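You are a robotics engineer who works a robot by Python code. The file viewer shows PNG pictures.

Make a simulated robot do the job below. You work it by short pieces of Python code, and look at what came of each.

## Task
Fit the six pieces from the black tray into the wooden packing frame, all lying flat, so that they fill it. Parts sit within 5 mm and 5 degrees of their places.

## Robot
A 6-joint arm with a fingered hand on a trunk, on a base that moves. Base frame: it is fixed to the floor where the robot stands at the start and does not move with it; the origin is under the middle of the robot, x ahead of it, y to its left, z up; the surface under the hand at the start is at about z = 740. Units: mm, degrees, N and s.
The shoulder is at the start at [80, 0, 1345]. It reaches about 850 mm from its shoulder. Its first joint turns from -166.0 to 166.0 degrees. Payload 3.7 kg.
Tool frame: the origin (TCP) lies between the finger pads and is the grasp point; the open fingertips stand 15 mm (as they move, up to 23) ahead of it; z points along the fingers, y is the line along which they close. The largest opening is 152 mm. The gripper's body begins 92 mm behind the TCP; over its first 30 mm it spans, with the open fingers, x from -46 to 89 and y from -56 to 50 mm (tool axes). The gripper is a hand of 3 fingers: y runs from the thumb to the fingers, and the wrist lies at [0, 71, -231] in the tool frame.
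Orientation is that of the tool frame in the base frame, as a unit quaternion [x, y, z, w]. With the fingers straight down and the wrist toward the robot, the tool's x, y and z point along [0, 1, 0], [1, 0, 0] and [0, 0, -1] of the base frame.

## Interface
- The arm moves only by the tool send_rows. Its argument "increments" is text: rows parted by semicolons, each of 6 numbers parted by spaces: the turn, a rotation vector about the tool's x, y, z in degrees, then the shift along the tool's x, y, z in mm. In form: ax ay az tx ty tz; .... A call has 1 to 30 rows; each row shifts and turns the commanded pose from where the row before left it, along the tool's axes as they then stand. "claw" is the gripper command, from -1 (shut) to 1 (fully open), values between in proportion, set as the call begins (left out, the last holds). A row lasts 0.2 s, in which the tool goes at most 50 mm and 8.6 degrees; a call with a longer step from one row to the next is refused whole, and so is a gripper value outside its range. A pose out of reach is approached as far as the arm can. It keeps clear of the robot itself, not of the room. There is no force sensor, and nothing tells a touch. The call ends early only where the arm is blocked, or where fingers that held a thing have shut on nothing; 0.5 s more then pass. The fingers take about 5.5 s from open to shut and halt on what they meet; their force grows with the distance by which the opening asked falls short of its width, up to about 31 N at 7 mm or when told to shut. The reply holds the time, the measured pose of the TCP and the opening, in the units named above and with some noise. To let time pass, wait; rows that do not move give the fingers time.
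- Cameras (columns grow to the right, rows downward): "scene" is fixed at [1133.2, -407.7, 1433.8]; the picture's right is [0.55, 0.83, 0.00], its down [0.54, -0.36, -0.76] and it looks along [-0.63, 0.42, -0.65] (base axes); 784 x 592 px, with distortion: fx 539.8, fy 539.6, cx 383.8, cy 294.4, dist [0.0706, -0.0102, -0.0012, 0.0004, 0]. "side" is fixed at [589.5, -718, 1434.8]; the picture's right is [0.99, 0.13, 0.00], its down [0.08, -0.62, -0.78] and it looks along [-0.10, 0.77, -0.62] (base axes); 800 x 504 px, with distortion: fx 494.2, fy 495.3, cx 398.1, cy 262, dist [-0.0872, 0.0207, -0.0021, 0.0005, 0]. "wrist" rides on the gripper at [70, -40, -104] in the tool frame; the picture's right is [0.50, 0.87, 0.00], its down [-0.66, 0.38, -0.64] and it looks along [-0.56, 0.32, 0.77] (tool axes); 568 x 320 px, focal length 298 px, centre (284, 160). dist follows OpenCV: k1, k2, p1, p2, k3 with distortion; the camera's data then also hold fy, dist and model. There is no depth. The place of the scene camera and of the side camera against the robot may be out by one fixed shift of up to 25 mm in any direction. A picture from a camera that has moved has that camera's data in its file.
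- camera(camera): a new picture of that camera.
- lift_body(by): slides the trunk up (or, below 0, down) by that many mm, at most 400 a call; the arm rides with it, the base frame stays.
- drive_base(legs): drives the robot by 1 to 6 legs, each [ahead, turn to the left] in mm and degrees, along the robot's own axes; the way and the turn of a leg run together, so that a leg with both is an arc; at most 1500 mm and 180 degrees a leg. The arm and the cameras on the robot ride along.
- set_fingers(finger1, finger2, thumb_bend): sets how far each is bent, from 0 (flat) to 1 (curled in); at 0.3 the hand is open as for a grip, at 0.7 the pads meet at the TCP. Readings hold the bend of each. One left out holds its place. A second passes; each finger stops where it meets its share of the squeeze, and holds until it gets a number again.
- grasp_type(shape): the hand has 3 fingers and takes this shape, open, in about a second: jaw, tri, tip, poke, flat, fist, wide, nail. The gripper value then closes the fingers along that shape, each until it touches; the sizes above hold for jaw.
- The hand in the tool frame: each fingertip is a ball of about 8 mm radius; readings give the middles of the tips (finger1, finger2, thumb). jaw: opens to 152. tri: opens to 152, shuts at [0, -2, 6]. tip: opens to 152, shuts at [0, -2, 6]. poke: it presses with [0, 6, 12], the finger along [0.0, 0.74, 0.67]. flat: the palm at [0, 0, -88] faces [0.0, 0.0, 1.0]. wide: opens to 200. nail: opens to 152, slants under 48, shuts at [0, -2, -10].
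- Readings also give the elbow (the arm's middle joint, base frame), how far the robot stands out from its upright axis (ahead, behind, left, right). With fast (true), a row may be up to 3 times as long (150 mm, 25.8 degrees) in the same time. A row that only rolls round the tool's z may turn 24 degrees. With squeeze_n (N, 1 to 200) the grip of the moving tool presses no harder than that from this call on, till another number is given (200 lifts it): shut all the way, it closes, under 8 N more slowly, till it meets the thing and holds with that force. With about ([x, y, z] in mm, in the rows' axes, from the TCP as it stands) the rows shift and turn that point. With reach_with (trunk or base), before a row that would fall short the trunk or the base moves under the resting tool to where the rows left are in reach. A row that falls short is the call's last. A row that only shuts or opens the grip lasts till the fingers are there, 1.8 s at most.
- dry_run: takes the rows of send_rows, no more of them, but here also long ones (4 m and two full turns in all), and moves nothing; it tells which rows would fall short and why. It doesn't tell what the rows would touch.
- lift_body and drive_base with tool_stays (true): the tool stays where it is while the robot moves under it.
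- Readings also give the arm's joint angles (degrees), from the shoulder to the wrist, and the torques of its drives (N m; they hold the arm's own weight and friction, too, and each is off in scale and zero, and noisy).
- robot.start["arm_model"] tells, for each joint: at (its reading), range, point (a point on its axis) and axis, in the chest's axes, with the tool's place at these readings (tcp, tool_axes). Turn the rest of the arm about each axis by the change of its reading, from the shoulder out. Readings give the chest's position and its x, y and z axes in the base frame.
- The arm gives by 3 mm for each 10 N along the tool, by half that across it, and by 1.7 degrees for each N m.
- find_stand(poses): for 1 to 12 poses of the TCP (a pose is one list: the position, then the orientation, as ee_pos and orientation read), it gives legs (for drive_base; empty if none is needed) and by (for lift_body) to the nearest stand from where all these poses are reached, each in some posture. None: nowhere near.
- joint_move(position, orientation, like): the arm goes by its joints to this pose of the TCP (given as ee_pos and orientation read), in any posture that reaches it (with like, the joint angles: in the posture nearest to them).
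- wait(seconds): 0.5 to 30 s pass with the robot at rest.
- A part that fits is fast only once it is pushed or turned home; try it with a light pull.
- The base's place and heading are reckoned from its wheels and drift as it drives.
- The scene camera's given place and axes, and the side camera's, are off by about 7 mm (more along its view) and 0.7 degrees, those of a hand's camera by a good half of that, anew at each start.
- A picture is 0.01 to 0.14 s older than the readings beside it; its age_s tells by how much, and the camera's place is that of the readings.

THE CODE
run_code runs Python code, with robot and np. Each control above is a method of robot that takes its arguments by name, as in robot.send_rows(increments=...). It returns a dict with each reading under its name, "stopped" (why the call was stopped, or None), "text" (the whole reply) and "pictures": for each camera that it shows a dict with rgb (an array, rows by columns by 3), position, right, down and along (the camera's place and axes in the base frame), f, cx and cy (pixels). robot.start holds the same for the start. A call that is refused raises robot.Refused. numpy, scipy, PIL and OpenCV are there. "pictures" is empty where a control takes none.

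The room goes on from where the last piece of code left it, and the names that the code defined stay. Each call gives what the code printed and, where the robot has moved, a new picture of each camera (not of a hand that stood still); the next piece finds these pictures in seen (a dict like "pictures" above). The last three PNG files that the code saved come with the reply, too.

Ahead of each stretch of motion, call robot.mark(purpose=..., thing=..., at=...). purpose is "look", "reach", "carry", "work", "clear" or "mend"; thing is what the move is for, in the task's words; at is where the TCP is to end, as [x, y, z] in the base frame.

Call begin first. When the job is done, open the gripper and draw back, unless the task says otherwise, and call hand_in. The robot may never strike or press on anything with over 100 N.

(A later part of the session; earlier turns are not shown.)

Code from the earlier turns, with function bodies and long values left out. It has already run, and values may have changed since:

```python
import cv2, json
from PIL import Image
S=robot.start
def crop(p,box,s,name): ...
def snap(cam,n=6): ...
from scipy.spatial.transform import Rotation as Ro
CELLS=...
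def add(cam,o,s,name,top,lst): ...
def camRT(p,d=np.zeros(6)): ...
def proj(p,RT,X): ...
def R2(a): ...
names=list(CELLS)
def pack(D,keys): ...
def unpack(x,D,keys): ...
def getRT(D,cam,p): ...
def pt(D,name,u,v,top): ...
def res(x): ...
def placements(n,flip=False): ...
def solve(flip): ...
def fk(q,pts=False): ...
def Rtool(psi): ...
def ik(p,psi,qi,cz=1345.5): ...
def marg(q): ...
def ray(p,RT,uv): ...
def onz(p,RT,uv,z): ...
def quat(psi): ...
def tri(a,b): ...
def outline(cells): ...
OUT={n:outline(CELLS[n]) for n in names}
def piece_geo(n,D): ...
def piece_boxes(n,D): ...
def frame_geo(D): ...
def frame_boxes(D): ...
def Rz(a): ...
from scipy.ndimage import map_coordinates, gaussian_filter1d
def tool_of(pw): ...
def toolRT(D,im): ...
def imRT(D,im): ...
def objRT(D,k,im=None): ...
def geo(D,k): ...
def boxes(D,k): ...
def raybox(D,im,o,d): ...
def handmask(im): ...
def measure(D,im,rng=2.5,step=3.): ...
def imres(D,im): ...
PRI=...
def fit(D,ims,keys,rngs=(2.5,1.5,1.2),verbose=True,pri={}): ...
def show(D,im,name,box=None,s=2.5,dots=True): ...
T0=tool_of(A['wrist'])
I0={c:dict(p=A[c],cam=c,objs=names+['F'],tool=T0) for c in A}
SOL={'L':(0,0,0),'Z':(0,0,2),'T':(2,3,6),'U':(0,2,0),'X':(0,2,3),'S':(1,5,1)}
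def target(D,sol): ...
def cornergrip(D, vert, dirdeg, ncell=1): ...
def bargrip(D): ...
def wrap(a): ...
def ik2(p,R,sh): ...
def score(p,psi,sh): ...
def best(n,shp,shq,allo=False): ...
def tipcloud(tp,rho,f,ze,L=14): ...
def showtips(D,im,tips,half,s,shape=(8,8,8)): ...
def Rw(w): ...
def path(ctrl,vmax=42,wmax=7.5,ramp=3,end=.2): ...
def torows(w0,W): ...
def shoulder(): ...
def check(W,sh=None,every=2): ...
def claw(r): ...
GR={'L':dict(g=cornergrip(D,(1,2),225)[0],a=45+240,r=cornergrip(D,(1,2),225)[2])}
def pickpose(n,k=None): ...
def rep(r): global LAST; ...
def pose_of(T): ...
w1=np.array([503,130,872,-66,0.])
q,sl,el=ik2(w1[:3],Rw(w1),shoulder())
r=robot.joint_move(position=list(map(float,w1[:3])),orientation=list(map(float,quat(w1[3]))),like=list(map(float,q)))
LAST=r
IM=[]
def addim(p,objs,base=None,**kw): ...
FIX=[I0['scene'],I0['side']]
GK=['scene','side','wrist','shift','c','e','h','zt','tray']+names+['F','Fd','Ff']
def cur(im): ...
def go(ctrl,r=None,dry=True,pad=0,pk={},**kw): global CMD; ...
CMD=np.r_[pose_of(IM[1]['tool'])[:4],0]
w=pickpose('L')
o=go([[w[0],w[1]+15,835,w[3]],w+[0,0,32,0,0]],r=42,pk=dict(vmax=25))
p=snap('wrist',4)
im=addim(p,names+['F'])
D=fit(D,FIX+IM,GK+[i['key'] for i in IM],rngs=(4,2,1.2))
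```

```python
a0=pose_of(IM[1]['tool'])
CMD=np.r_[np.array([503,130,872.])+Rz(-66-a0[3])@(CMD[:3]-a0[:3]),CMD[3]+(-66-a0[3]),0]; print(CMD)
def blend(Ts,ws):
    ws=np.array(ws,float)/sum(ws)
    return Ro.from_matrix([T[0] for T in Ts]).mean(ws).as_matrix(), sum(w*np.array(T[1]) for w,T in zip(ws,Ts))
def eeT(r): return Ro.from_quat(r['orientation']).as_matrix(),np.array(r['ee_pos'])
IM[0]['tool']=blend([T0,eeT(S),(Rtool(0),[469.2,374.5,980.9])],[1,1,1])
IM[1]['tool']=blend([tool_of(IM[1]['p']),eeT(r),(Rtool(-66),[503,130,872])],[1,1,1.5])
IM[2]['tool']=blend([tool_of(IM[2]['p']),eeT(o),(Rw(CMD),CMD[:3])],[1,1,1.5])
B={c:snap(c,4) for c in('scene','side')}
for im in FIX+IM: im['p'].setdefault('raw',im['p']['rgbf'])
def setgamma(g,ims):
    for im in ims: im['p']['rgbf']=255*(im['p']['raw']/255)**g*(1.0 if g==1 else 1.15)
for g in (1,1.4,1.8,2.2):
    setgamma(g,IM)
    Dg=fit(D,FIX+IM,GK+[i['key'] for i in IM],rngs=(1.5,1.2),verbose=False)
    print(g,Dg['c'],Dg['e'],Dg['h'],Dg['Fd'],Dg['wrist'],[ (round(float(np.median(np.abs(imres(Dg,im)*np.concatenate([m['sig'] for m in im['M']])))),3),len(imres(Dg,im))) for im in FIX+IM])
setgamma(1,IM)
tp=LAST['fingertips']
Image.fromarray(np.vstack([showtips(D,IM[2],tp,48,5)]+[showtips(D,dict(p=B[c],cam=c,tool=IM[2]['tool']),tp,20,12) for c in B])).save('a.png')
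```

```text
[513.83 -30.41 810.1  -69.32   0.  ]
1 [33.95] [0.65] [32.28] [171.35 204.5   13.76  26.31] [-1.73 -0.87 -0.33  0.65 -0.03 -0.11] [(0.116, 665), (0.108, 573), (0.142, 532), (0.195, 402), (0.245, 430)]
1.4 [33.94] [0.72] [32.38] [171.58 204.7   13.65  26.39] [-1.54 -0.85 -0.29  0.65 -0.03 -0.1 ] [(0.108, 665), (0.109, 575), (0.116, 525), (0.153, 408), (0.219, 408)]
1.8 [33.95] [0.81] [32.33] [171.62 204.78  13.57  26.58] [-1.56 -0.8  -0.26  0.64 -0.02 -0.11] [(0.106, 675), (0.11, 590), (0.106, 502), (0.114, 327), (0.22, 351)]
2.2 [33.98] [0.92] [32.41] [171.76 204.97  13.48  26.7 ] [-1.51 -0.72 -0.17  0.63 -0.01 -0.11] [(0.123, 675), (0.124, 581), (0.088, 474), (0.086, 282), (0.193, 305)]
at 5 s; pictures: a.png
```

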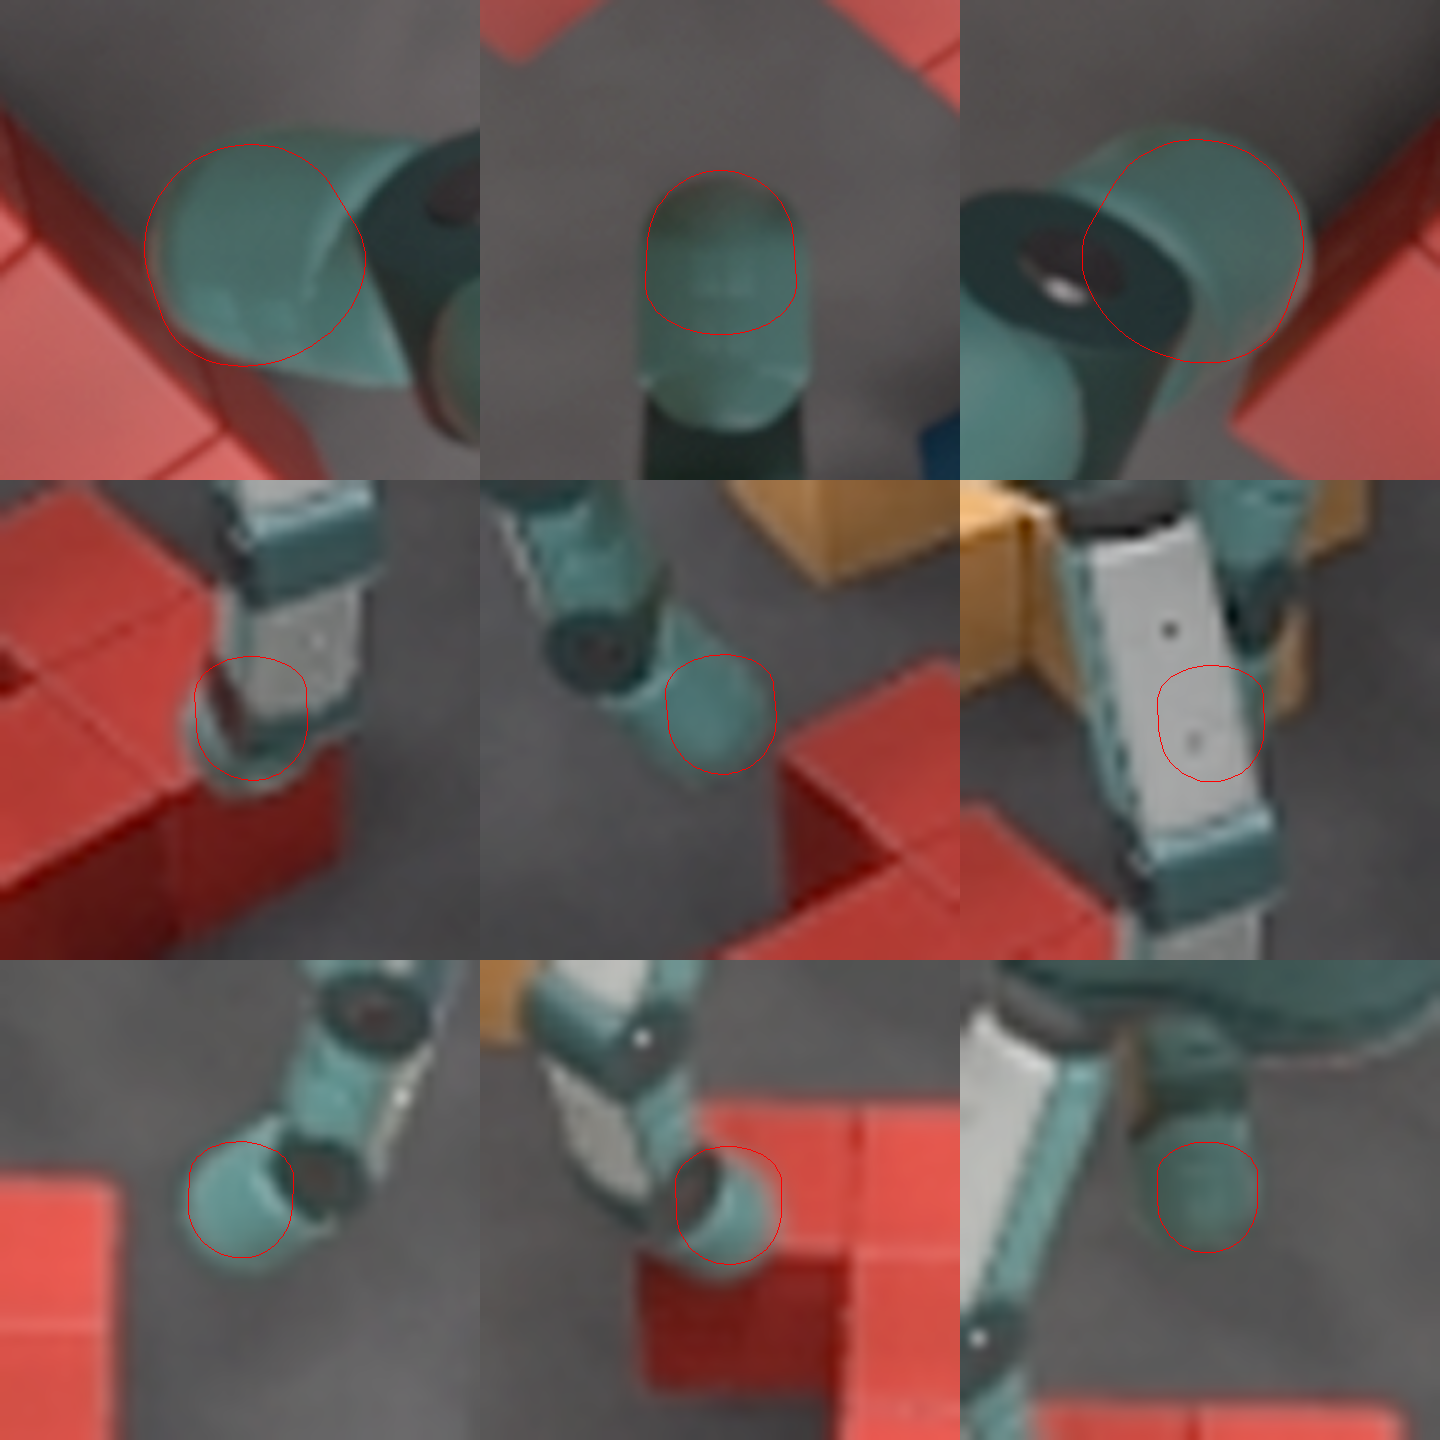

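```python
import inspect
def lin(a): a=a/255.; return np.where(a<.04045,a/12.92,((a+.055)/1.055)**2.4).astype(np.float32)
def measure(D,im,rng=2.5,step=3.):
    p=im['p']; RT=imRT(D,im); H,W=p['rgb'].shape[:2]; M=[]; mask=handmask(im)
    if 'lin' not in p: p['lin']=lin(p['rgbf'])
    I=p['lin']; p=intr(D,im)
    for k in im['objs']:
        if k in im.get('skip',()): continue
        E=geo(D,k); R,t=objRT(D,k,im); Ew=E@R.T+t; ei=[];ss=[]
        for i,e in enumerate(Ew):
            dist=np.linalg.norm(e.mean(0)-RT[1]); dr=(e.mean(0)-RT[1])/dist
            n=int(np.linalg.norm(np.cross(e[1]-e[0],dr))*p['f']/dist/step)
            if n>=1: ei+=[i]*n; ss+=list((np.arange(n)+.5)/n)
        if not ei: continue
        ei=np.array(ei); ss=np.array(ss); X=Ew[ei,0]+ss[:,None]*(Ew[ei,1]-Ew[ei,0])
        Y=(X-RT[1])@RT[0]; ok=(Y[:,2]>30)&(np.hypot(Y[:,0],Y[:,1])<1.2*Y[:,2]); ei,ss,X=ei[ok],ss[ok],X[ok]
        if not len(X): continue
        uv=proj(p,RT,X); tg=proj(p,RT,X+.002*(Ew[ei,1]-Ew[ei,0]))-uv; tg/=np.linalg.norm(tg,axis=1)[:,None]; nr=np.c_[-tg[:,1],tg[:,0]]
        ok=(uv[:,0]>5)&(uv[:,0]<W-6)&(uv[:,1]>5)&(uv[:,1]<H-6); ei,ss,X,uv,tg,nr=[a[ok] for a in(ei,ss,X,uv,tg,nr)]
        if not len(X): continue
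        ok=mask[uv[:,1].round().astype(int),uv[:,0].round().astype(int)]==0
        dep=((X-RT[1])@RT[0])[:,2]; F={}
        cl=2.8 if im['cam']=='wrist' else 1.9
        for a,b in[(.15,0),(-.15,0),(cl,1.5),(cl,-1.5),(-cl,1.5),(-cl,-1.5)]:
            o,d=ray(p,RT,uv+a*nr+b*tg); F[a,b]=raybox(D,im,o,d)
        ok&=(np.minimum(F[.15,0][0],F[-.15,0][0])>dep-2.5)&(F[.15,0][1]!=F[-.15,0][1])
        for s in(1,-1):
            for b in(1.5,-1.5): ok&=F[s*cl,b][1]==F[s*.15,0][1]
        ei,ss,X,uv,tg,nr=[a[ok] for a in(ei,ss,X,uv,tg,nr)]
        if not len(X): continue
        o=np.arange(-rng-2,rng+2.01,.25)
        Q=uv[:,None,None,:]+o[None,:,None,None]*nr[:,None,None,:]+np.array([-1,-.5,0,.5,1])[None,None,:,None]*tg[:,None,None,:]
        pr=np.stack([map_coordinates(I[...,c],[Q[...,1],Q[...,0]],order=1,mode='nearest').mean(2) for c in range(3)],-1)
        pr=pr*(112*(pr.mean(1,keepdims=True)+.006)**-.583)
        g=np.linalg.norm(gaussian_filter1d(pr,2.4,axis=1,order=1,mode='nearest'),axis=2)*4
        gi=g[:,8:-8]; j=gi.argmax(1); ok=(j>0)&(j<gi.shape[1]-1); j=j+8; a=np.arange(len(j))
        y0,y1,y2=g[a,j-1],g[a,j],g[a,j+1]; off=o[j]+.25*.5*(y0-y2)/(y0-2*y1+y2-1e-9)
        ok&=y1>5
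        sig=np.sqrt(.2**2+(2.5/y1.clip(1))**2)
        if ok.any(): M.append(dict(k=k,ei=ei[ok],s=ss[ok],uv=(uv+off[:,None]*nr)[ok],n=nr[ok],sig=sig[ok]))
    im['M']=M
def intr(D,im):
    p=im['p']; k='K'+im['cam']
    if k not in D: return p
    d=D[k]; return dict(f=p['f']*(1+d[0]/100),fy=p.get('fy',p['f'])*(1+d[0]/100),cx=p['cx']+d[1],cy=p['cy']+d[2],dist=np.array(p.get('dist',np.zeros(5)))+[d[3]/100,0,0,0,0])
def imres(D,im):
    RT=imRT(D,im); r=[]; p=intr(D,im)
    for m in im['M']:
        E=geo(D,m['k']); R,t=objRT(D,m['k'],im)
        X=(E[m['ei'],0]+m['s'][:,None]*(E[m['ei'],1]-E[m['ei'],0]))@R.T+t
        r.append(((proj(p,RT,X)-m['uv'])*m['n']).sum(1)/m['sig'])
    return np.concatenate(r) if r else np.zeros(0)
D=fit(D,FIX+IM,GK+[i['key'] for i in IM],rngs=(1.5,1.2))
Dg=dict(D); Dg['Kwrist']=np.zeros(4); PRI['Kwrist']=(0,[1,2,2,2])
Dg=fit(Dg,FIX+IM,GK+['Kwrist']+[i['key'] for i in IM],rngs=(1.5,1.2))
def edgerep(D,im):
    r=imres(D,im); i=0
    for m in im['M']:
        rr=r[i:i+len(m['ei'])]*m['sig']; i+=len(m['ei'])
        print(m['k'],[(int(e),int((m['ei']==e).sum()),round(float(np.median(rr[m['ei']==e])),2)) for e in np.unique(m['ei'])])
edgerep(Dg,IM[2])
crop(IM[2]['p'],(190,25,410,205),6,'a.png')
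```

```text
scene [-0.95  3.44 -0.81 -0.07 -0.51  0.35] +- [3.12 2.87 4.32 0.03 0.13 0.11]
side [-0.65 -3.83  3.57 -0.25 -0.02 -0.39] +- [3.09 2.87 4.33 0.02 0.13 0.11]
wrist [-1.4  -0.65 -0.1   0.6  -0.09 -0.14] +- [1.02 1.77 2.23 0.07 0.12 0.14]
shift [ 5.61 12.88 -2.11] +- [4.1  4.25 4.46]
c [33.95] +- [0.1]
e [0.93] +- [0.02]
h [32.75] +- [0.1]
zt [741.97] +- [2.66]
tray [3.77] +- [0.09]
X [339.17  -0.14  -1.41] +- [0.8  0.79 0.17]
L [ 475.4  -114.37    5.62] +- [1.19 1.17 0.17]
U [ 379.32 -253.92    5.99] +- [1.43 1.37 0.18]
T [609.76  73.45 -28.43] +- [1.17 1.22 0.19]
Z [ 606.41 -128.68  -15.61] +- [1.45 1.44 0.19]
S [ 705.35 -292.52  -10.3 ] +- [1.96 1.92 0.2 ]
F [431.12 350.71 -20.25] +- [0.88 0.91 0.17]
Fd [171.83 204.95  13.44  27.12] +- [0.48 0.58 0.05 0.14]
Ff [ 9.43 26.99 34.   68.37 33.84 33.81] +- [0.14 0.32 0.35 0.76 0.15 0.19]
p0 [-0.02 -0.08 -0.54 -0.05 -0.07 -0.01] +- [0.49 0.49 0.39 0.07 0.07 0.07]
p1 [ 0.12  0.77  0.21  0.01 -0.04 -0.03] +- [0.41 0.4  0.3  0.07 0.07 0.07]
p2 [-0.1  -0.7   0.31  0.12 -0.    0.05] +- [0.42 0.42 0.36 0.07 0.07 0.07]
[('scene', 662, 0.56), ('side', 579, 0.56), ('wrist', 522, 0.35), ('wrist', 415, 0.42), ('wrist', 387, 1.08)]
scene [-0.89  3.26 -1.16 -0.1  -0.49  0.33] +- [3.12 2.87 4.32 0.03 0.13 0.11]
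side [-0.67 -3.62  3.69 -0.24 -0.   -0.41] +- [3.09 2.87 4.33 0.02 0.13 0.11]
wrist [-1.64 -0.74 -0.25  0.61 -0.01 -0.12] +- [1.02 1.77 2.23 0.07 0.12 0.14]
shift [ 5.59 12.4  -1.8 ] +- [4.1  4.25 4.46]
c [33.97] +- [0.1]
e [0.99] +- [0.02]
h [32.96] +- [0.1]
zt [741.9] +- [2.66]
tray [3.52] +- [0.09]
X [339.38  -0.16  -1.36] +- [0.8  0.79 0.17]
L [ 475.57 -114.55    5.64] +- [1.19 1.17 0.17]
U [ 379.54 -254.22    6.05] +- [1.43 1.37 0.18]
T [609.97  73.51 -28.44] +- [1.17 1.22 0.19]
Z [ 606.71 -128.76  -15.73] +- [1.45 1.44 0.18]
S [ 705.73 -292.79  -10.28] +- [1.96 1.92 0.2 ]
F [431.32 350.89 -20.26] +- [0.88 0.91 0.17]
Fd [171.86 205.1   13.45  27.14] +- [0.48 0.58 0.05 0.14]
Ff [ 9.45 27.07 34.08 68.39 33.9  33.92] +- [0.15 0.32 0.35 0.76 0.15 0.19]
Kwrist [0. 0. 0. 0.] +- [1. 2. 2. 2.]
p0 [-0.03 -0.09 -0.51 -0.09 -0.07 -0.03] +- [0.49 0.49 0.39 0.07 0.07 0.07]
p1 [ 0.16  0.73  0.24  0.05 -0.04 -0.06] +- [0.41 0.4  0.3  0.07 0.07 0.07]
p2 [-0.14 -0.65  0.25  0.1  -0.04  0.1 ] +- [0.42 0.42 0.36 0.07 0.07 0.07]
[('scene', 659, 0.56), ('side', 580, 0.55), ('wrist', 519, 0.41), ('wrist', 414, 0.48), ('wrist', 412, 1.09)]
X [(1, 1, -0.04), (4, 3, -0.67), (5, 16, -0.35), (6, 11, -0.13), (17, 15, 0.61), (19, 6, 0.64), (29, 1, -0.96), (30, 9, 0.11)]
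L [(0, 16, 0.26), (1, 30, 0.11), (2, 14, 0.08), (3, 47, 0.3), (4, 34, 0.33), (5, 16, 0.19), (9, 30, -0.6), (10, 19, -0.44), (15, 7, -0.34), (17, 3, 0.66)]
U [(0, 17, -0.29), (1, 12, -0.07), (2, 9, 0.02), (3, 5, -0.3), (4, 7, -0.09), (5, 3, -0.31), (9, 12, -0.04), (10, 8, -0.14), (17, 7, -0.04), (19, 7, 0.08)]
Z [(0, 6, 0.07), (7, 18, 0.29), (15, 14, -0.49), (16, 9, 0.03)]
at 5 s; pictures: a.png
```

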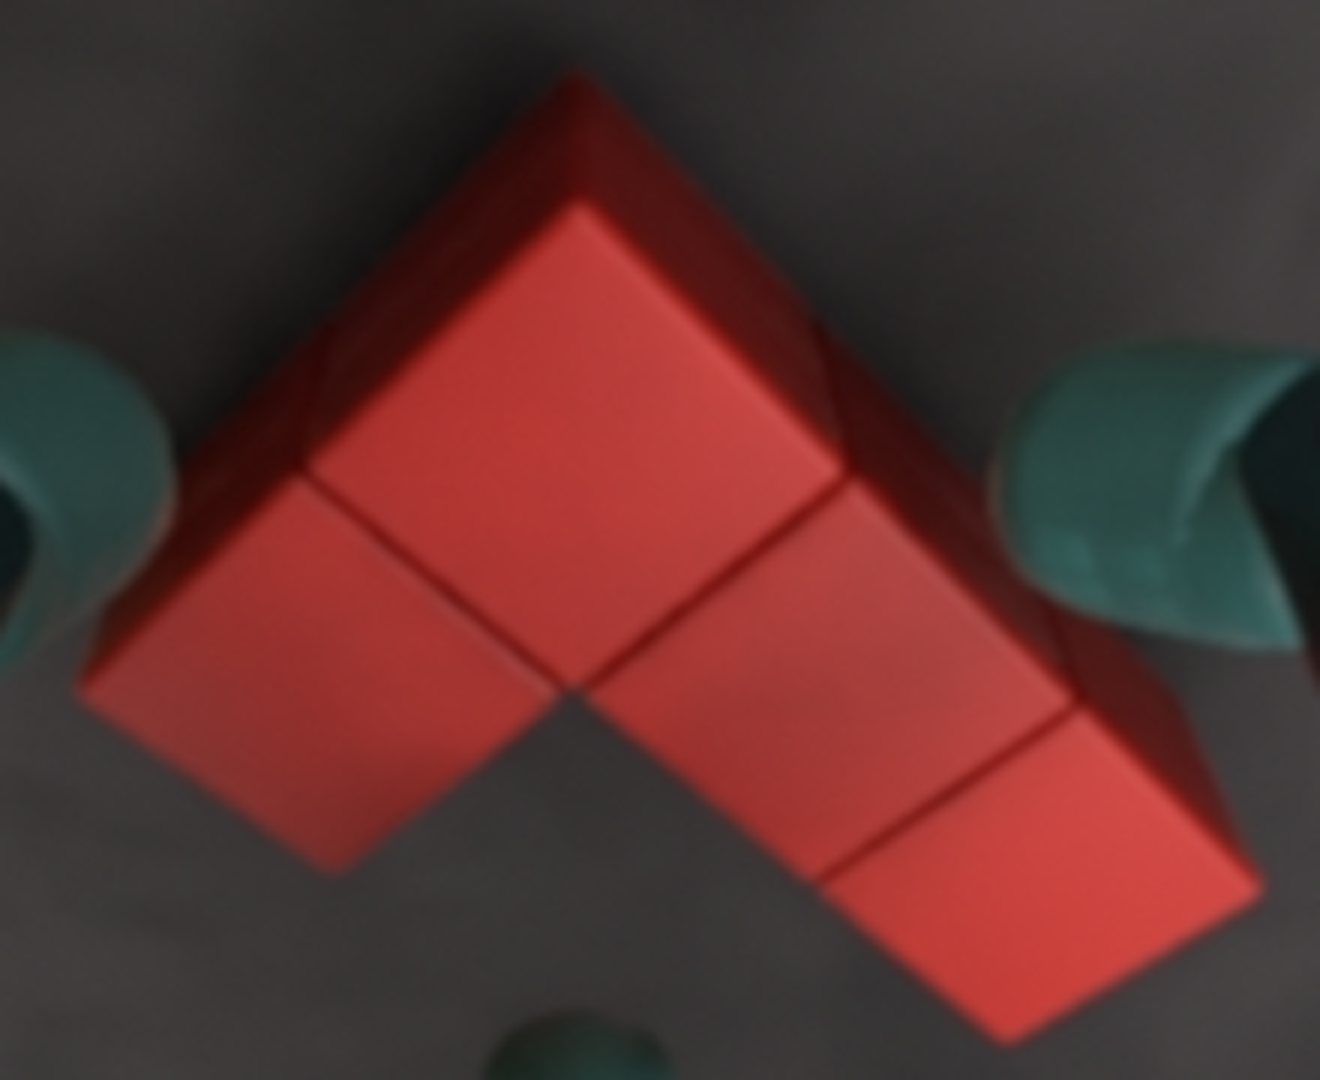

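```python
SHAPE=('c','e','h','zt','tray','Fd','Ff','Kwrist','Kscene','Kside','eb')
def piece_geo(n,D):
    c,e,h=D['c'][0],D['e'][0],D['h'][0]; eb,ev=D.get('eb',(0,0))
    V=OUT[n][0]*c+OUT[n][1]*e; Vb=V+OUT[n][1]*eb; Vv=V+OUT[n][1]*ev; z=np.zeros((len(V),1))
    return np.concatenate([np.stack([np.c_[V,z],np.c_[np.roll(V,-1,0),z]],1),np.stack([np.c_[Vb,z-h],np.c_[np.roll(Vb,-1,0),z-h]],1),np.stack([np.c_[Vv,z],np.c_[Vv,z-h]],1)])
Dg=fit(Dg,FIX+IM,GK+['Kwrist']+[i['key'] for i in IM],rngs=(1.5,1.2)); edgerep(Dg,IM[2])
Dh=dict(Dg); Dh['eb']=np.zeros(2)
Dh=fit(Dh,FIX+IM,GK+['Kwrist','eb']+[i['key'] for i in IM],rngs=(1.5,1.2)); edgerep(Dh,IM[2])
```

```text
scene [-1.6   2.85  0.49 -0.11 -0.54  0.32] +- [3.12 2.87 4.33 0.03 0.13 0.11]
side [ 0.29 -3.72  4.67 -0.27 -0.05 -0.42] +- [3.1  2.87 4.33 0.02 0.13 0.11]
wrist [-1.72 -1.3  -1.82  0.31 -0.1  -0.19] +- [1.02 1.77 2.24 0.1  0.13 0.14]
shift [ 4.99 15.07 -3.76] +- [4.1  4.28 4.48]
c [33.88] +- [0.1]
e [0.96] +- [0.02]
h [32.79] +- [0.1]
zt [741.79] +- [2.66]
tray [3.65] +- [0.1]
X [339.78   0.03  -1.39] +- [0.81 0.81 0.17]
L [ 475.77 -113.82    5.68] +- [1.19 1.2  0.17]
U [ 379.94 -252.83    5.99] +- [1.43 1.42 0.18]
T [609.21  73.78 -28.49] +- [1.17 1.22 0.19]
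Z [ 606.09 -127.87  -15.71] +- [1.45 1.46 0.18]
S [ 704.86 -291.05  -10.24] +- [1.96 1.96 0.2 ]
F [431.2  349.74 -20.19] +- [0.88 0.92 0.17]
Fd [170.63 204.16  13.5   26.83] +- [0.51 0.6  0.06 0.14]
Ff [ 9.27 26.7  33.58 68.1  33.62 33.4 ] +- [0.15 0.32 0.35 0.76 0.15 0.19]
Kwrist [ 0.64 -0.29  1.35  1.07] +- [0.15 0.19 0.45 0.07]
p0 [-0.07 -0.1  -0.32 -0.11 -0.   -0.03] +- [0.49 0.49 0.4  0.07 0.07 0.07]
p1 [ 0.32  0.67  0.09 -0.06 -0.05 -0.04] +- [0.41 0.4  0.3  0.07 0.07 0.07]
p2 [-0.25 -0.59  0.21  0.12 -0.06  0.08] +- [0.42 0.42 0.36 0.07 0.07 0.07]
[('scene', 661, 0.53), ('side', 582, 0.55), ('wrist', 523, 0.34), ('wrist', 406, 0.37), ('wrist', 416, 0.84)]
X [(1, 1, 0.02), (2, 2, -0.23), (4, 2, -0.03), (5, 16, -0.22), (6, 11, -0.01), (17, 15, 0.6), (19, 6, 0.38), (29, 8, -0.65), (30, 9, 0.08)]
L [(0, 16, 0.34), (1, 30, 0.13), (2, 14, 0.02), (3, 46, 0.2), (4, 34, 0.1), (5, 16, 0.01), (9, 30, -0.57), (10, 18, -0.61), (15, 7, -0.26), (17, 4, 0.77)]
U [(0, 17, -0.07), (1, 12, -0.08), (2, 9, 0.19), (3, 5, -0.3), (4, 7, -0.07), (5, 3, -0.26), (9, 13, -0.03), (10, 8, -0.1), (17, 7, 0.11), (19, 6, 0.03)]
Z [(0, 6, 0.16), (7, 18, 0.24), (15, 11, -0.83), (16, 9, 0.16)]
scene [-2.42  2.93  1.82 -0.04 -0.53  0.34] +- [3.14 2.87 4.38 0.04 0.13 0.11]
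side [ 0.98 -4.18  5.7  -0.24 -0.07 -0.36] +- [3.13 2.87 4.37 0.02 0.14 0.11]
wrist [-2.32 -1.26 -1.67  0.21 -0.07 -0.18] +- [1.06 1.78 2.29 0.17 0.13 0.14]
shift [ 4.16 16.26 -6.2 ] +- [4.13 4.41 4.59]
c [33.76] +- [0.12]
e [0.98] +- [0.02]
h [32.] +- [0.21]
zt [742.16] +- [2.66]
tray [3.71] +- [0.11]
X [339.72   0.63  -1.42] +- [0.83 0.86 0.17]
L [ 475.23 -113.02    5.67] +- [1.2  1.3  0.17]
U [ 379.74 -251.47    5.97] +- [1.44 1.6  0.19]
T [608.47  73.87 -28.45] +- [1.21 1.24 0.21]
Z [ 605.45 -127.03  -15.63] +- [1.48 1.56 0.18]
S [ 703.56 -289.66  -10.32] +- [2.01 2.14 0.21]
F [431.   349.23 -20.21] +- [0.88 0.98 0.17]
Fd [170.24 203.62  13.48  26.39] +- [0.59 0.71 0.06 0.18]
Ff [ 8.88 26.23 33.42 67.97 33.53 33.34] +- [0.18 0.34 0.36 0.77 0.16 0.2 ]
Kwrist [ 0.97 -0.01  2.12  0.9 ] +- [0.35 0.2  0.84 0.08]
eb [-2.51 -0.04] +- [0.59 0.03]
p0 [-0.07 -0.12 -0.05 -0.08 -0.04 -0.04] +- [0.49 0.49 0.42 0.07 0.07 0.07]
p1 [ 0.33  0.53  0.01 -0.06 -0.08 -0.03] +- [0.41 0.4  0.3  0.07 0.07 0.07]
p2 [-0.26 -0.44  0.02  0.14  0.01  0.08] +- [0.43 0.43 0.38 0.07 0.07 0.07]
[('scene', 552, 0.45), ('side', 492, 0.48), ('wrist', 479, 0.32), ('wrist', 301, 0.37), ('wrist', 277, 0.48)]
X [(1, 1, -0.3), (2, 2, -0.55), (4, 2, -0.32), (5, 16, -0.03), (6, 11, -0.05)]
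L [(0, 16, 0.29), (1, 30, 0.12), (2, 14, 0.04), (3, 46, 0.08), (4, 34, 0.08), (5, 15, -0.04)]
U [(0, 17, -0.07), (1, 12, -0.11), (2, 9, 0.17), (3, 5, -0.33), (4, 7, -0.09), (5, 3, -0.24), (17, 7, 0.19), (19, 6, 0.1)]
Z [(0, 6, 0.02), (7, 18, 0.03)]
at 5 s; pictures: none, as the robot has not moved
```

```python
_measure=measure
def measure(D,im,rng=2.5,step=3.):
    _measure(D,im,rng,step)
    for m in im['M']:
        if m['k'][0]!='F':
            n=len(OUT[m['k'][0]][0]); m['sig']=m['sig']*np.where(m['ei']//n==1,2.,np.where(m['ei']//n==2,1.4,1.))
PRI['Kwrist']=(0,[.4,.4,.4,1]); GK=GK+['Kwrist']
D=fit(Dg,FIX+IM,GK+[i['key'] for i in IM],rngs=(1.5,1.2),verbose=False)
print({k:D[k] for k in('wrist','Kwrist','c','e','h','zt','Fd','Ff')})
def look(objs,n=4,**kw):
    p=snap('wrist',n); im=addim(p,objs,base=BASE,**kw)
    im['tool']=blend([tool_of(p),eeT(LAST),(Rw(CMD),CMD[:3])],[1,1,1.5]); im['cmd']=CMD.copy(); im['tips']=LAST['fingertips']
    print('cmd',CMD,'cam',pose_of(tool_of(p)),'ee',pose_of(eeT(LAST)))
    im.setdefault('excl',[[(0,165),(95,165),(130,320),(0,320)],[(568,165),(480,165),(450,320),(568,320)],[(264,235),(310,235),(310,320),(264,320)]])
    return im
BASE=None
def tocmd(w,im):   # a pose in the model's frame as a command, by way of the last picture's pose
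    c=cur(im); d=np.r_[im['cmd'][:3]-c[:3],wrap(im['cmd'][3]-c[3]),0]; return np.array(w)+d
IM[2]['cmd']=CMD.copy()
GR['L']['g']=cornergrip(D,(1,2),225)[0]
w=tocmd(pickpose('L'),IM[2]); print(w)
go([w+[0,0,15,0,0],w],pk=dict(vmax=14,ramp=2,end=.3))
def grip(sq=12):
    o=robot.send_rows(increments='0 0 0 0 0 0',claw=-1,squeeze_n=sq); rep(o); return o
grip()
def held_init(n,im,k=None):
    R,t=toolRT(D,im); Q=R@Rtool(90).T; Ro_,to=objRT(D,k or n); l=Q.T@(to-t); M=Q.T@Ro_
    return np.array([l[0],l[1],np.degrees(np.arctan2(M[1,0],M[0,0])),l[2],0,0])
im=look(['Lh0','X','U','T','Z','S','F']); D['Lh0']=held_init('L',im); print(D['Lh0'])
D=fit(D,[im],['Lh0',im['key']],rngs=(5,3,1.5,1.2)); show(D,im,'a.png')
```

```text
{'wrist': array([-1.47, -1.01, -1.01,  0.54, -0.08, -0.17]), 'Kwrist': array([ 0.11, -0.07,  0.21,  1.08]), 'c': array([33.95]), 'e': array([0.97]), 'h': array([32.71]), 'zt': array([741.96]), 'Fd': array([170.98, 204.67,  13.55,  26.79]), 'Ff': array([ 9.16, 26.62, 33.6 , 68.31, 33.71, 33.44])}
[515.05 -28.54 777.79 -69.55   0.  ]
5 rows
{'stopped': None, 't': 6.7, 'ee_pos': [514.1, -27.9, 777.4], 'orientation': [0.984, 0.177, 0.001, 0.0], 'gripper_width': 67.2, 'bend': [0.52, 0.52, 0.52], 'fingertips': [[35.8, 21.3, 5.7], [-36.6, 21.5, 6.1], [0.6, -41.9, 5.6]], 'joint angles': [11.7, 32.6, 0.0, 50.1, 34.1, -103.9, 59.9], 'joint torques': [0.12, 13.13, -0.71, 4.46, 0.41, -0.33, 0.17], 'chest position': [0.7, 0.5, 1345.5]}
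{'stopped': None, 't': 8.3, 'ee_pos': [514.1, -27.7, 777.1], 'orientation': [0.984, 0.178, 0.001, 0.0], 'gripper_width': 36.6, 'bend': [0.61, 0.6, 0.61], 'fingertips': [[22.8, 13.2, 6.0], [-23.6, 14.7, 6.3], [-0.2, -26.2, 5.9]], 'joint angles': [11.7, 32.6, 0.0, 50.1, 34.2, -103.9, 59.9], 'joint torques': [0.52, 13.53, -0.5, 4.75, 0.47, -0.32, 0.16], 'chest position': [1.0, 0.6, 1345.5]}
cmd [515.05 -28.54 777.79 -69.55   0.  ] cam [514.1  -29.99 777.59 -69.53   0.15   0.17] ee [514.1  -27.7  777.1  -69.49  -0.02   0.11]
[ 66.36  66.67 165.19   0.88   0.     0.  ]
Lh0 [ 68.75  67.54 164.52   1.13   0.06   0.32] +- [0.05 0.07 0.04 0.12 0.05 0.09]
p3 [ 0.13  1.08  0.15  0.09 -0.17 -0.  ] +- [0.12 0.08 0.04 0.04 0.06 0.04]
[('wrist', 299, 0.52)]
at 8 s; pictures: scene, wrist, side, a.png
```

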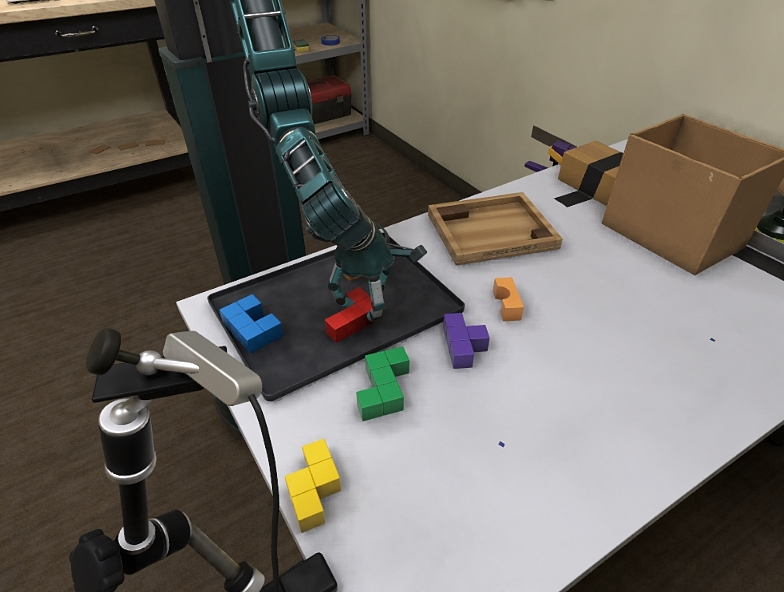

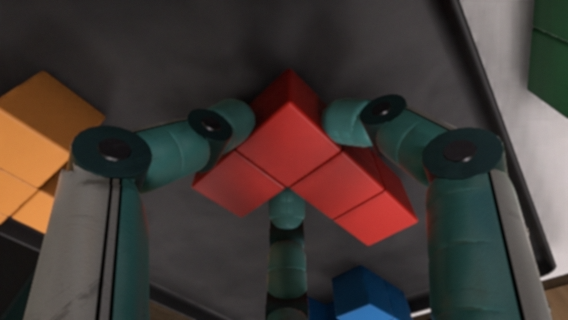

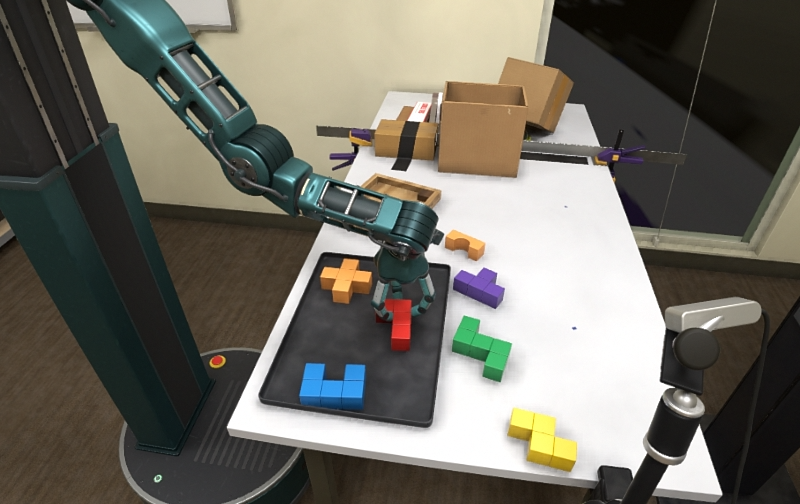

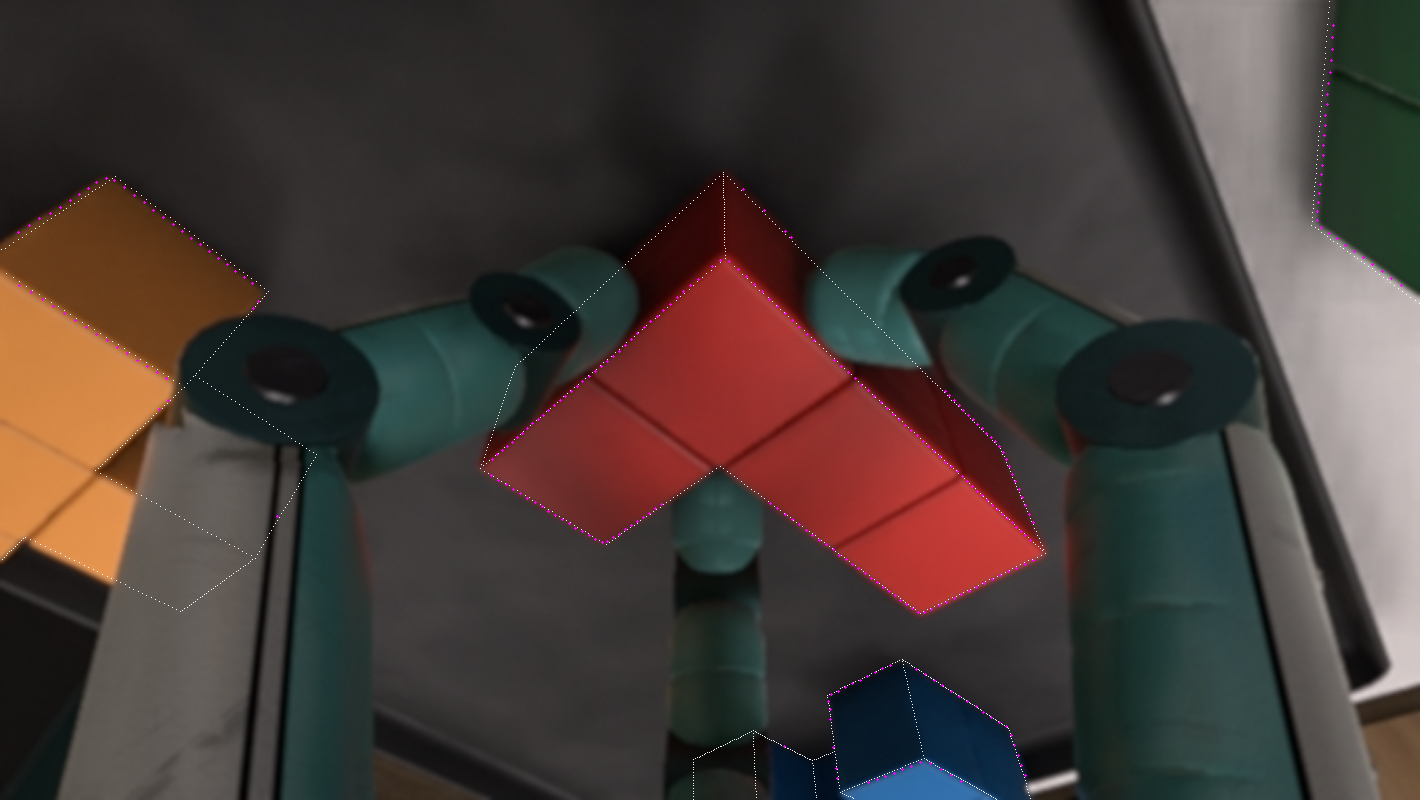

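```python
def placepose(n,hk,tg=None):
    tg=target(D,SOL[n]) if tg is None else tg; v=D[hk]; h=D['h'][0]
    Rt=Ro.from_rotvec(np.radians([v[4],v[5],0])).as_matrix()
    cm=(np.mean(CELLS[n],0)+.5)*D['c'][0]
    b=Rt@(Rz(v[2])@np.r_[cm,-h]+[v[0],v[1],0])+[0,0,v[3]]   # the middle of the bottom face, from the TCP
    a=tg[2]-v[2]; goal=np.r_[tg[:2]+R2(tg[2])@cm,D['zt'][0]+D['Ff'][0]]
    return np.r_[goal-Rz(a)@b,wrap(a+90),0]
w=placepose('L','Lh0'); print(w)
robot.mark(purpose='carry',thing='red L piece',at=[float(a) for a in w[:3]])
c0=CMD.copy()
go([c0+[0,0,40,0,0],c0+[-8,40,62,-8,0],w+[8,-45,58,4,0],w+[0,0,50,0,0],w+[0,0,27,0,0]],pk=dict(vmax=36,ramp=4,end=.18))
D['Lh1']=D['Lh0'].copy()
im=look(['Lh1','X','U','T','Z','S','F'])
D=fit(D,[im],['Lh1',im['key']],rngs=(6,3,1.5),verbose=False,pri={im['key']:(0,[2,2,2,.3,.3,.3])})
HK=['Lh0','Lh1']
D=fit(D,FIX+IM,GK+HK+[i['key'] for i in IM],rngs=(2,1.2)); show(D,im,'a.png')
print(placepose('L','Lh1'),cur(im))
```

```text
[390.24 345.67 782.74 -94.73   0.  ]
17 rows
{'stopped': None, 't': 12.2, 'ee_pos': [389.8, 345.8, 808.5], 'orientation': [0.999, -0.039, 0.001, 0.002], 'gripper_width': 36.5, 'bend': [0.61, 0.6, 0.61], 'fingertips': [[21.7, 13.4, 6.1], [-23.6, 14.7, 6.3], [-0.2, -26.2, 5.9]], 'joint angles': [-42.3, 19.3, 0.0, 79.3, 27.8, -69.7, 133.7], 'joint torques': [0.49, 11.21, -0.67, 6.25, 0.39, 0.31, 0.17], 'chest position': [0.8, 0.7, 1345.5]}
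cmd [390.24 345.67 809.74 -94.73   0.  ] cam [388.87 345.35 807.35 -94.42  -0.09   0.09] ee [389.8  345.8  808.5  -94.47  -0.22   0.12]
scene [-1.2   2.49 -0.77 -0.11 -0.47  0.25] +- [3.06 2.82 4.22 0.03 0.07 0.05]
side [ 0.02 -3.09  4.43 -0.18 -0.05 -0.45] +- [3.05 2.83 4.21 0.02 0.07 0.06]
wrist [-2.22 -1.6  -2.17  0.45  0.02 -0.16] +- [0.53 1.67 2.03 0.07 0.08 0.08]
shift [ 5.93 12.66 -2.61] +- [3.39 3.68 4.34]
c [34.01] +- [0.05]
e [0.99] +- [0.01]
h [32.68] +- [0.07]
zt [742.] +- [2.57]
tray [3.55] +- [0.1]
X [339.59   0.    -1.4 ] +- [0.6  0.58 0.09]
L [ 476.04 -114.3     5.71] +- [0.7  0.69 0.08]
U [ 380.16 -253.86    6.05] +- [0.85 0.85 0.11]
T [609.76  74.15 -28.48] +- [0.61 0.61 0.13]
Z [ 606.78 -128.21  -15.71] +- [0.77 0.77 0.11]
S [ 705.79 -291.97  -10.28] +- [0.99 1.   0.15]
F [431.18 351.24 -20.14] +- [0.47 0.48 0.08]
Fd [171.13 205.56  13.47  26.93] +- [0.25 0.3  0.03 0.13]
Ff [ 9.59 27.19 34.05 68.48 33.78 34.69] +- [0.13 0.31 0.33 0.74 0.12 0.14]
Kwrist [ 0.47 -0.73  0.87  0.98] +- [0.13 0.16 0.29 0.07]
Lh0 [ 68.11  67.17 164.65   1.01   0.2    0.34] +- [0.58 0.56 0.1  2.57 0.08 0.11]
Lh1 [ 67.8   66.27 164.28   2.14  -0.32   0.98] +- [0.58 0.55 0.1  2.57 0.07 0.09]
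p0 [-0.02 -0.09 -0.32 -0.24  0.03 -0.07] +- [0.49 0.49 0.32 0.06 0.06 0.06]
p1 [ 0.07  0.71  0.4  -0.03  0.05 -0.07] +- [0.25 0.25 0.24 0.06 0.06 0.06]
p2 [-0.2  -1.13  0.42  0.16  0.05  0.05] +- [0.33 0.32 0.24 0.06 0.06 0.06]
p3 [ 0.04  0.56  0.11  0.09 -0.14 -0.02] +- [0.33 0.32 0.25 0.06 0.08 0.06]
p4 [ 0.1  -0.07 -0.62 -0.22 -0.14  0.14] +- [0.47 0.46 0.26 0.07 0.06 0.07]
[('scene', 661, 0.49), ('side', 577, 0.5), ('wrist', 526, 0.33), ('wrist', 409, 0.36), ('wrist', 409, 0.63), ('wrist', 298, 0.49), ('wrist', 385, 0.32)]
[388.36 345.44 782.43 -94.42   0.  ] [389.83 345.55 808.08 -94.43  -0.3    0.21]
at 12 s; pictures: scene, wrist, side, a.png
```

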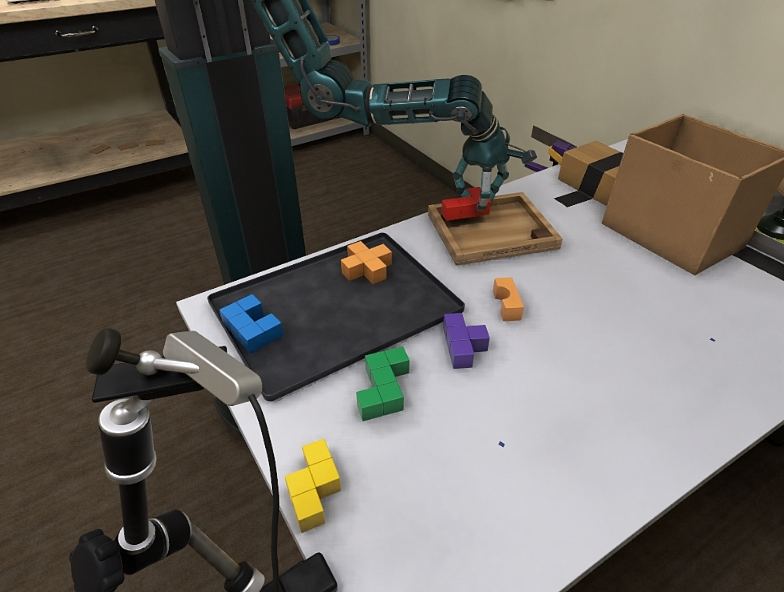

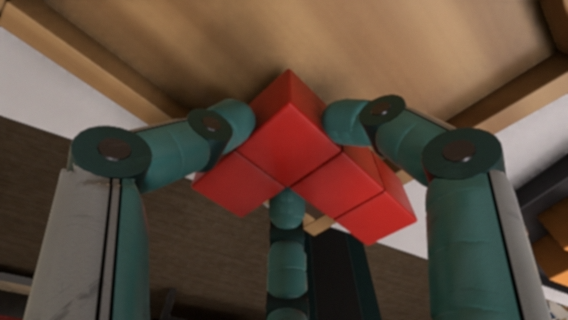

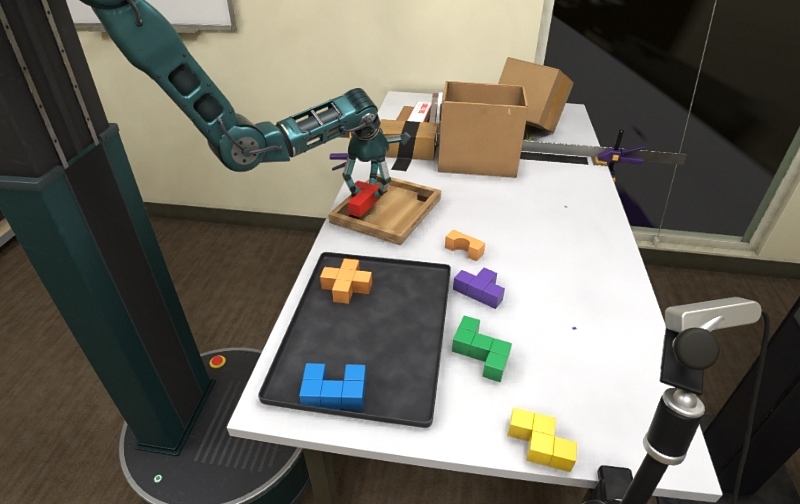

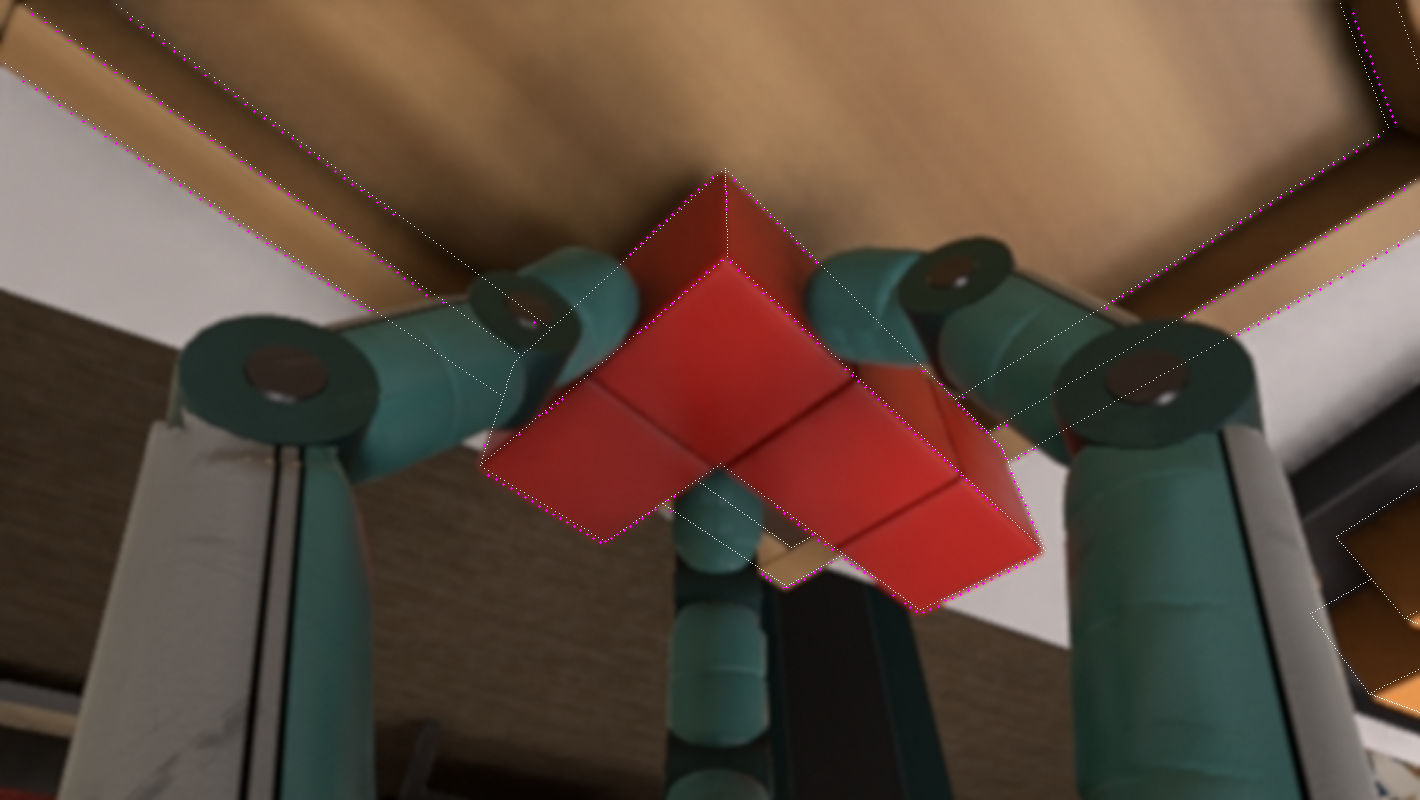

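```python
def fixedlook(im,n=4):
    out=[]; R,t=toolRT(D,im); tips=np.array(im['tips']); caps=[]
    for tp in tips:
        d=np.r_[tp[:2]/np.linalg.norm(tp[:2]),0]; rr=np.linalg.norm(tp[:2])
        k1=tp+d*9+[0,0,-15]; k2=d*(rr*.45+42)+[0,0,-38]; k3=d*38+[0,0,-90]
        caps+=[(tp,k1,12),(k1,k2,15),(k2,k3,15)]
    caps+=[([0,0,-110],[0,0,-130],56),([0,0,-130],[0,71,-231],50),([30,-17,-115],[88,-50,-118],20)]
    caps=[(R@np.array(a,float)+t,R@np.array(b,float)+t,r) for a,b,r in caps]
    el=np.array(LAST['elbow']); caps+=[(R@[0,71,-231]+t,el,62),(el,shoulder(),65)]
    for c in('scene','side'):
        f=dict(p=snap(c,n),cam=c,objs=im['objs'],tool=im['tool'],key=im['key'],base=im['base'],w=.7); RT=imRT(D,f)
        m=np.zeros(f['p']['rgb'].shape[:2],np.uint8)
        for a,b,r in caps:
            for X in np.linspace(a,b,14):
                uv=proj(f['p'],RT,X)[0]; cv2.circle(m,(int(round(uv[0])),int(round(uv[1]))),int(r*f['p']['f']/((X-RT[1])@RT[0][:,2])+1.5),1,-1)
        f['mask']=m; out.append(f)
    return out
def frameloc(D,k,im=None):
    R,t=objRT(D,k,im); RF,tF=objRT(D,'F'); return RF.T@R,RF.T@(t-tF)
def offs(D,k,im=None,sol=None):
    n=k[0]; R,t=frameloc(D,k,im); kk,a,b=sol or SOL[n]; c=D['c'][0]; cm=(np.mean(CELLS[n],0)+.5)*c
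    goal=np.array([a-2.5,b-3.])*c+R2(90*kk)@cm
    bot=R@np.r_[cm,-D['h'][0]]+t; top=R@np.r_[cm,0]+t
    print(k,'bottom off u,v',bot[:2]-goal,'top off',top[:2]-goal,'over floor %.1f'%(bot[2]-D['Ff'][0]),'yaw %.2f'%wrap(np.degrees(np.arctan2(R[1,0],R[0,0]))-90*kk),'tilt',np.degrees(R[2,:2]))
FL=fixedlook(im)
offs(D,'Lh1',im)
for sel in ([FL[0],FL[1]],[im]+FL):
    Dg=fit(D,sel,['Lh1']+([im['key']] if len(sel)==3 else []),rngs=(2,1.2),verbose=False,pri={'Lh1':(D['Lh1'],[5,5,3,5,.3,.3])}); offs(Dg,'Lh1',im)
Dg=fit(D,FIX+IM+FL,GK+HK+[i['key'] for i in IM],rngs=(4,3,2),verbose=False); offs(Dg,'Lh1',im); print(Dg['Fd'],Dg['Ff'],Dg['Kwrist']); edgerep(Dg,im); edgerep(Dg,IM[0])
show(Dg,FL[0],'a.png',(415,165,575,275),8); show(Dg,FL[1],'b.png',(315,160,455,255),8); crop(im['p'],(448,0,568,140),7,'c.png')
```

```text
Lh1 bottom off u,v [1.48 0.48] top off [0.83 0.28] over floor 25.7 yaw -0.01 tilt [1.14 0.35]
Lh1 bottom off u,v [ 1.43 -0.57] top off [ 1.   -0.82] over floor 24.7 yaw -0.10 tilt [0.75 0.45]
Lh1 bottom off u,v [1.44 0.16] top off [ 0.85 -0.04] over floor 25.5 yaw 0.02 tilt [1.04 0.34]
Lh1 bottom off u,v [ 1.45 -0.  ] top off [ 0.83 -0.24] over floor 25.4 yaw 0.01 tilt [1.08 0.41]
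[171.27 205.76  13.47  26.82] [ 9.48 27.24 34.03 68.55 33.85 34.63] [ 0.26 -0.54  0.63  0.96]
Lh1 [(0, 11, 0.11), (1, 18, -0.04), (2, 15, -0.05), (3, 42, 0.04), (4, 25, 0.17), (5, 17, -0.04), (9, 26, -0.04), (10, 14, -0.59), (15, 10, 0.01), (16, 8, -0.79), (17, 1, 0.2)]
F [(0, 29, 0.16), (3, 40, -0.03), (4, 25, -0.08), (7, 43, 0.07), (12, 30, -0.06), (13, 16, 0.05), (15, 32, -0.03)]
X [(0, 6, -0.05), (1, 3, -0.01), (2, 5, -0.18), (3, 1, -0.15), (4, 6, -0.17), (5, 3, 0.02), (6, 6, -0.02), (7, 1, 0.05), (8, 6, -0.01), (9, 4, -0.15), (10, 6, -0.13), (11, 3, 0.1), (18, 5, 0.44), (20, 1, 0.48), (22, 4, 0.33), (30, 4, 0.15), (33, 3, 0.55), (35, 3, -0.06)]
L [(0, 4, -0.18), (2, 4, -0.16), (3, 8, -0.04), (4, 10, -0.05), (5, 2, 0.19), (10, 11, -0.09), (16, 4, -0.01), (17, 4, 0.0)]
U [(0, 5, -0.09), (1, 1, -0.22), (2, 4, -0.2), (3, 2, 0.08), (4, 2, -0.34), (10, 4, -0.11), (12, 3, -0.59), (18, 1, -0.25), (19, 3, -0.05)]
T [(0, 1, 0.15), (1, 1, 0.02), (2, 1, 0.08), (3, 2, 0.08), (4, 2, 0.31), (5, 5, -0.23), (6, 3, 0.02), (7, 4, -0.15), (12, 2, -0.22), (13, 3, -0.05), (14, 3, 0.01), (15, 3, -0.07), (16, 3, -0.22), (18, 2, -0.12), (20, 3, -0.05), (21, 2, -0.19), (22, 2, -0.04), (23, 2, 0.08)]
Z [(0, 5, -0.06), (1, 1, -0.1), (3, 3, -0.01), (4, 3, -0.04), (5, 1, -0.23), (6, 3, 0.03), (7, 6, -0.07), (14, 3, -0.0), (15, 4, -0.13), (16, 3, -0.16), (18, 1, -0.39), (22, 3, 0.05), (23, 2, 0.03)]
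S [(14, 2, -0.27), (15, 1, 0.15), (16, 2, -0.2)]
F [(0, 47, 0.0), (1, 63, -0.1), (2, 7, -0.08), (3, 6, 0.05), (4, 35, -0.04), (5, 44, 0.01), (12, 35, 0.02), (13, 35, 0.15), (22, 4, 0.12), (23, 8, -0.13), (26, 3, -0.31), (29, 1, 0.36)]
at 12 s; pictures: a.png, b.png, c.png
```

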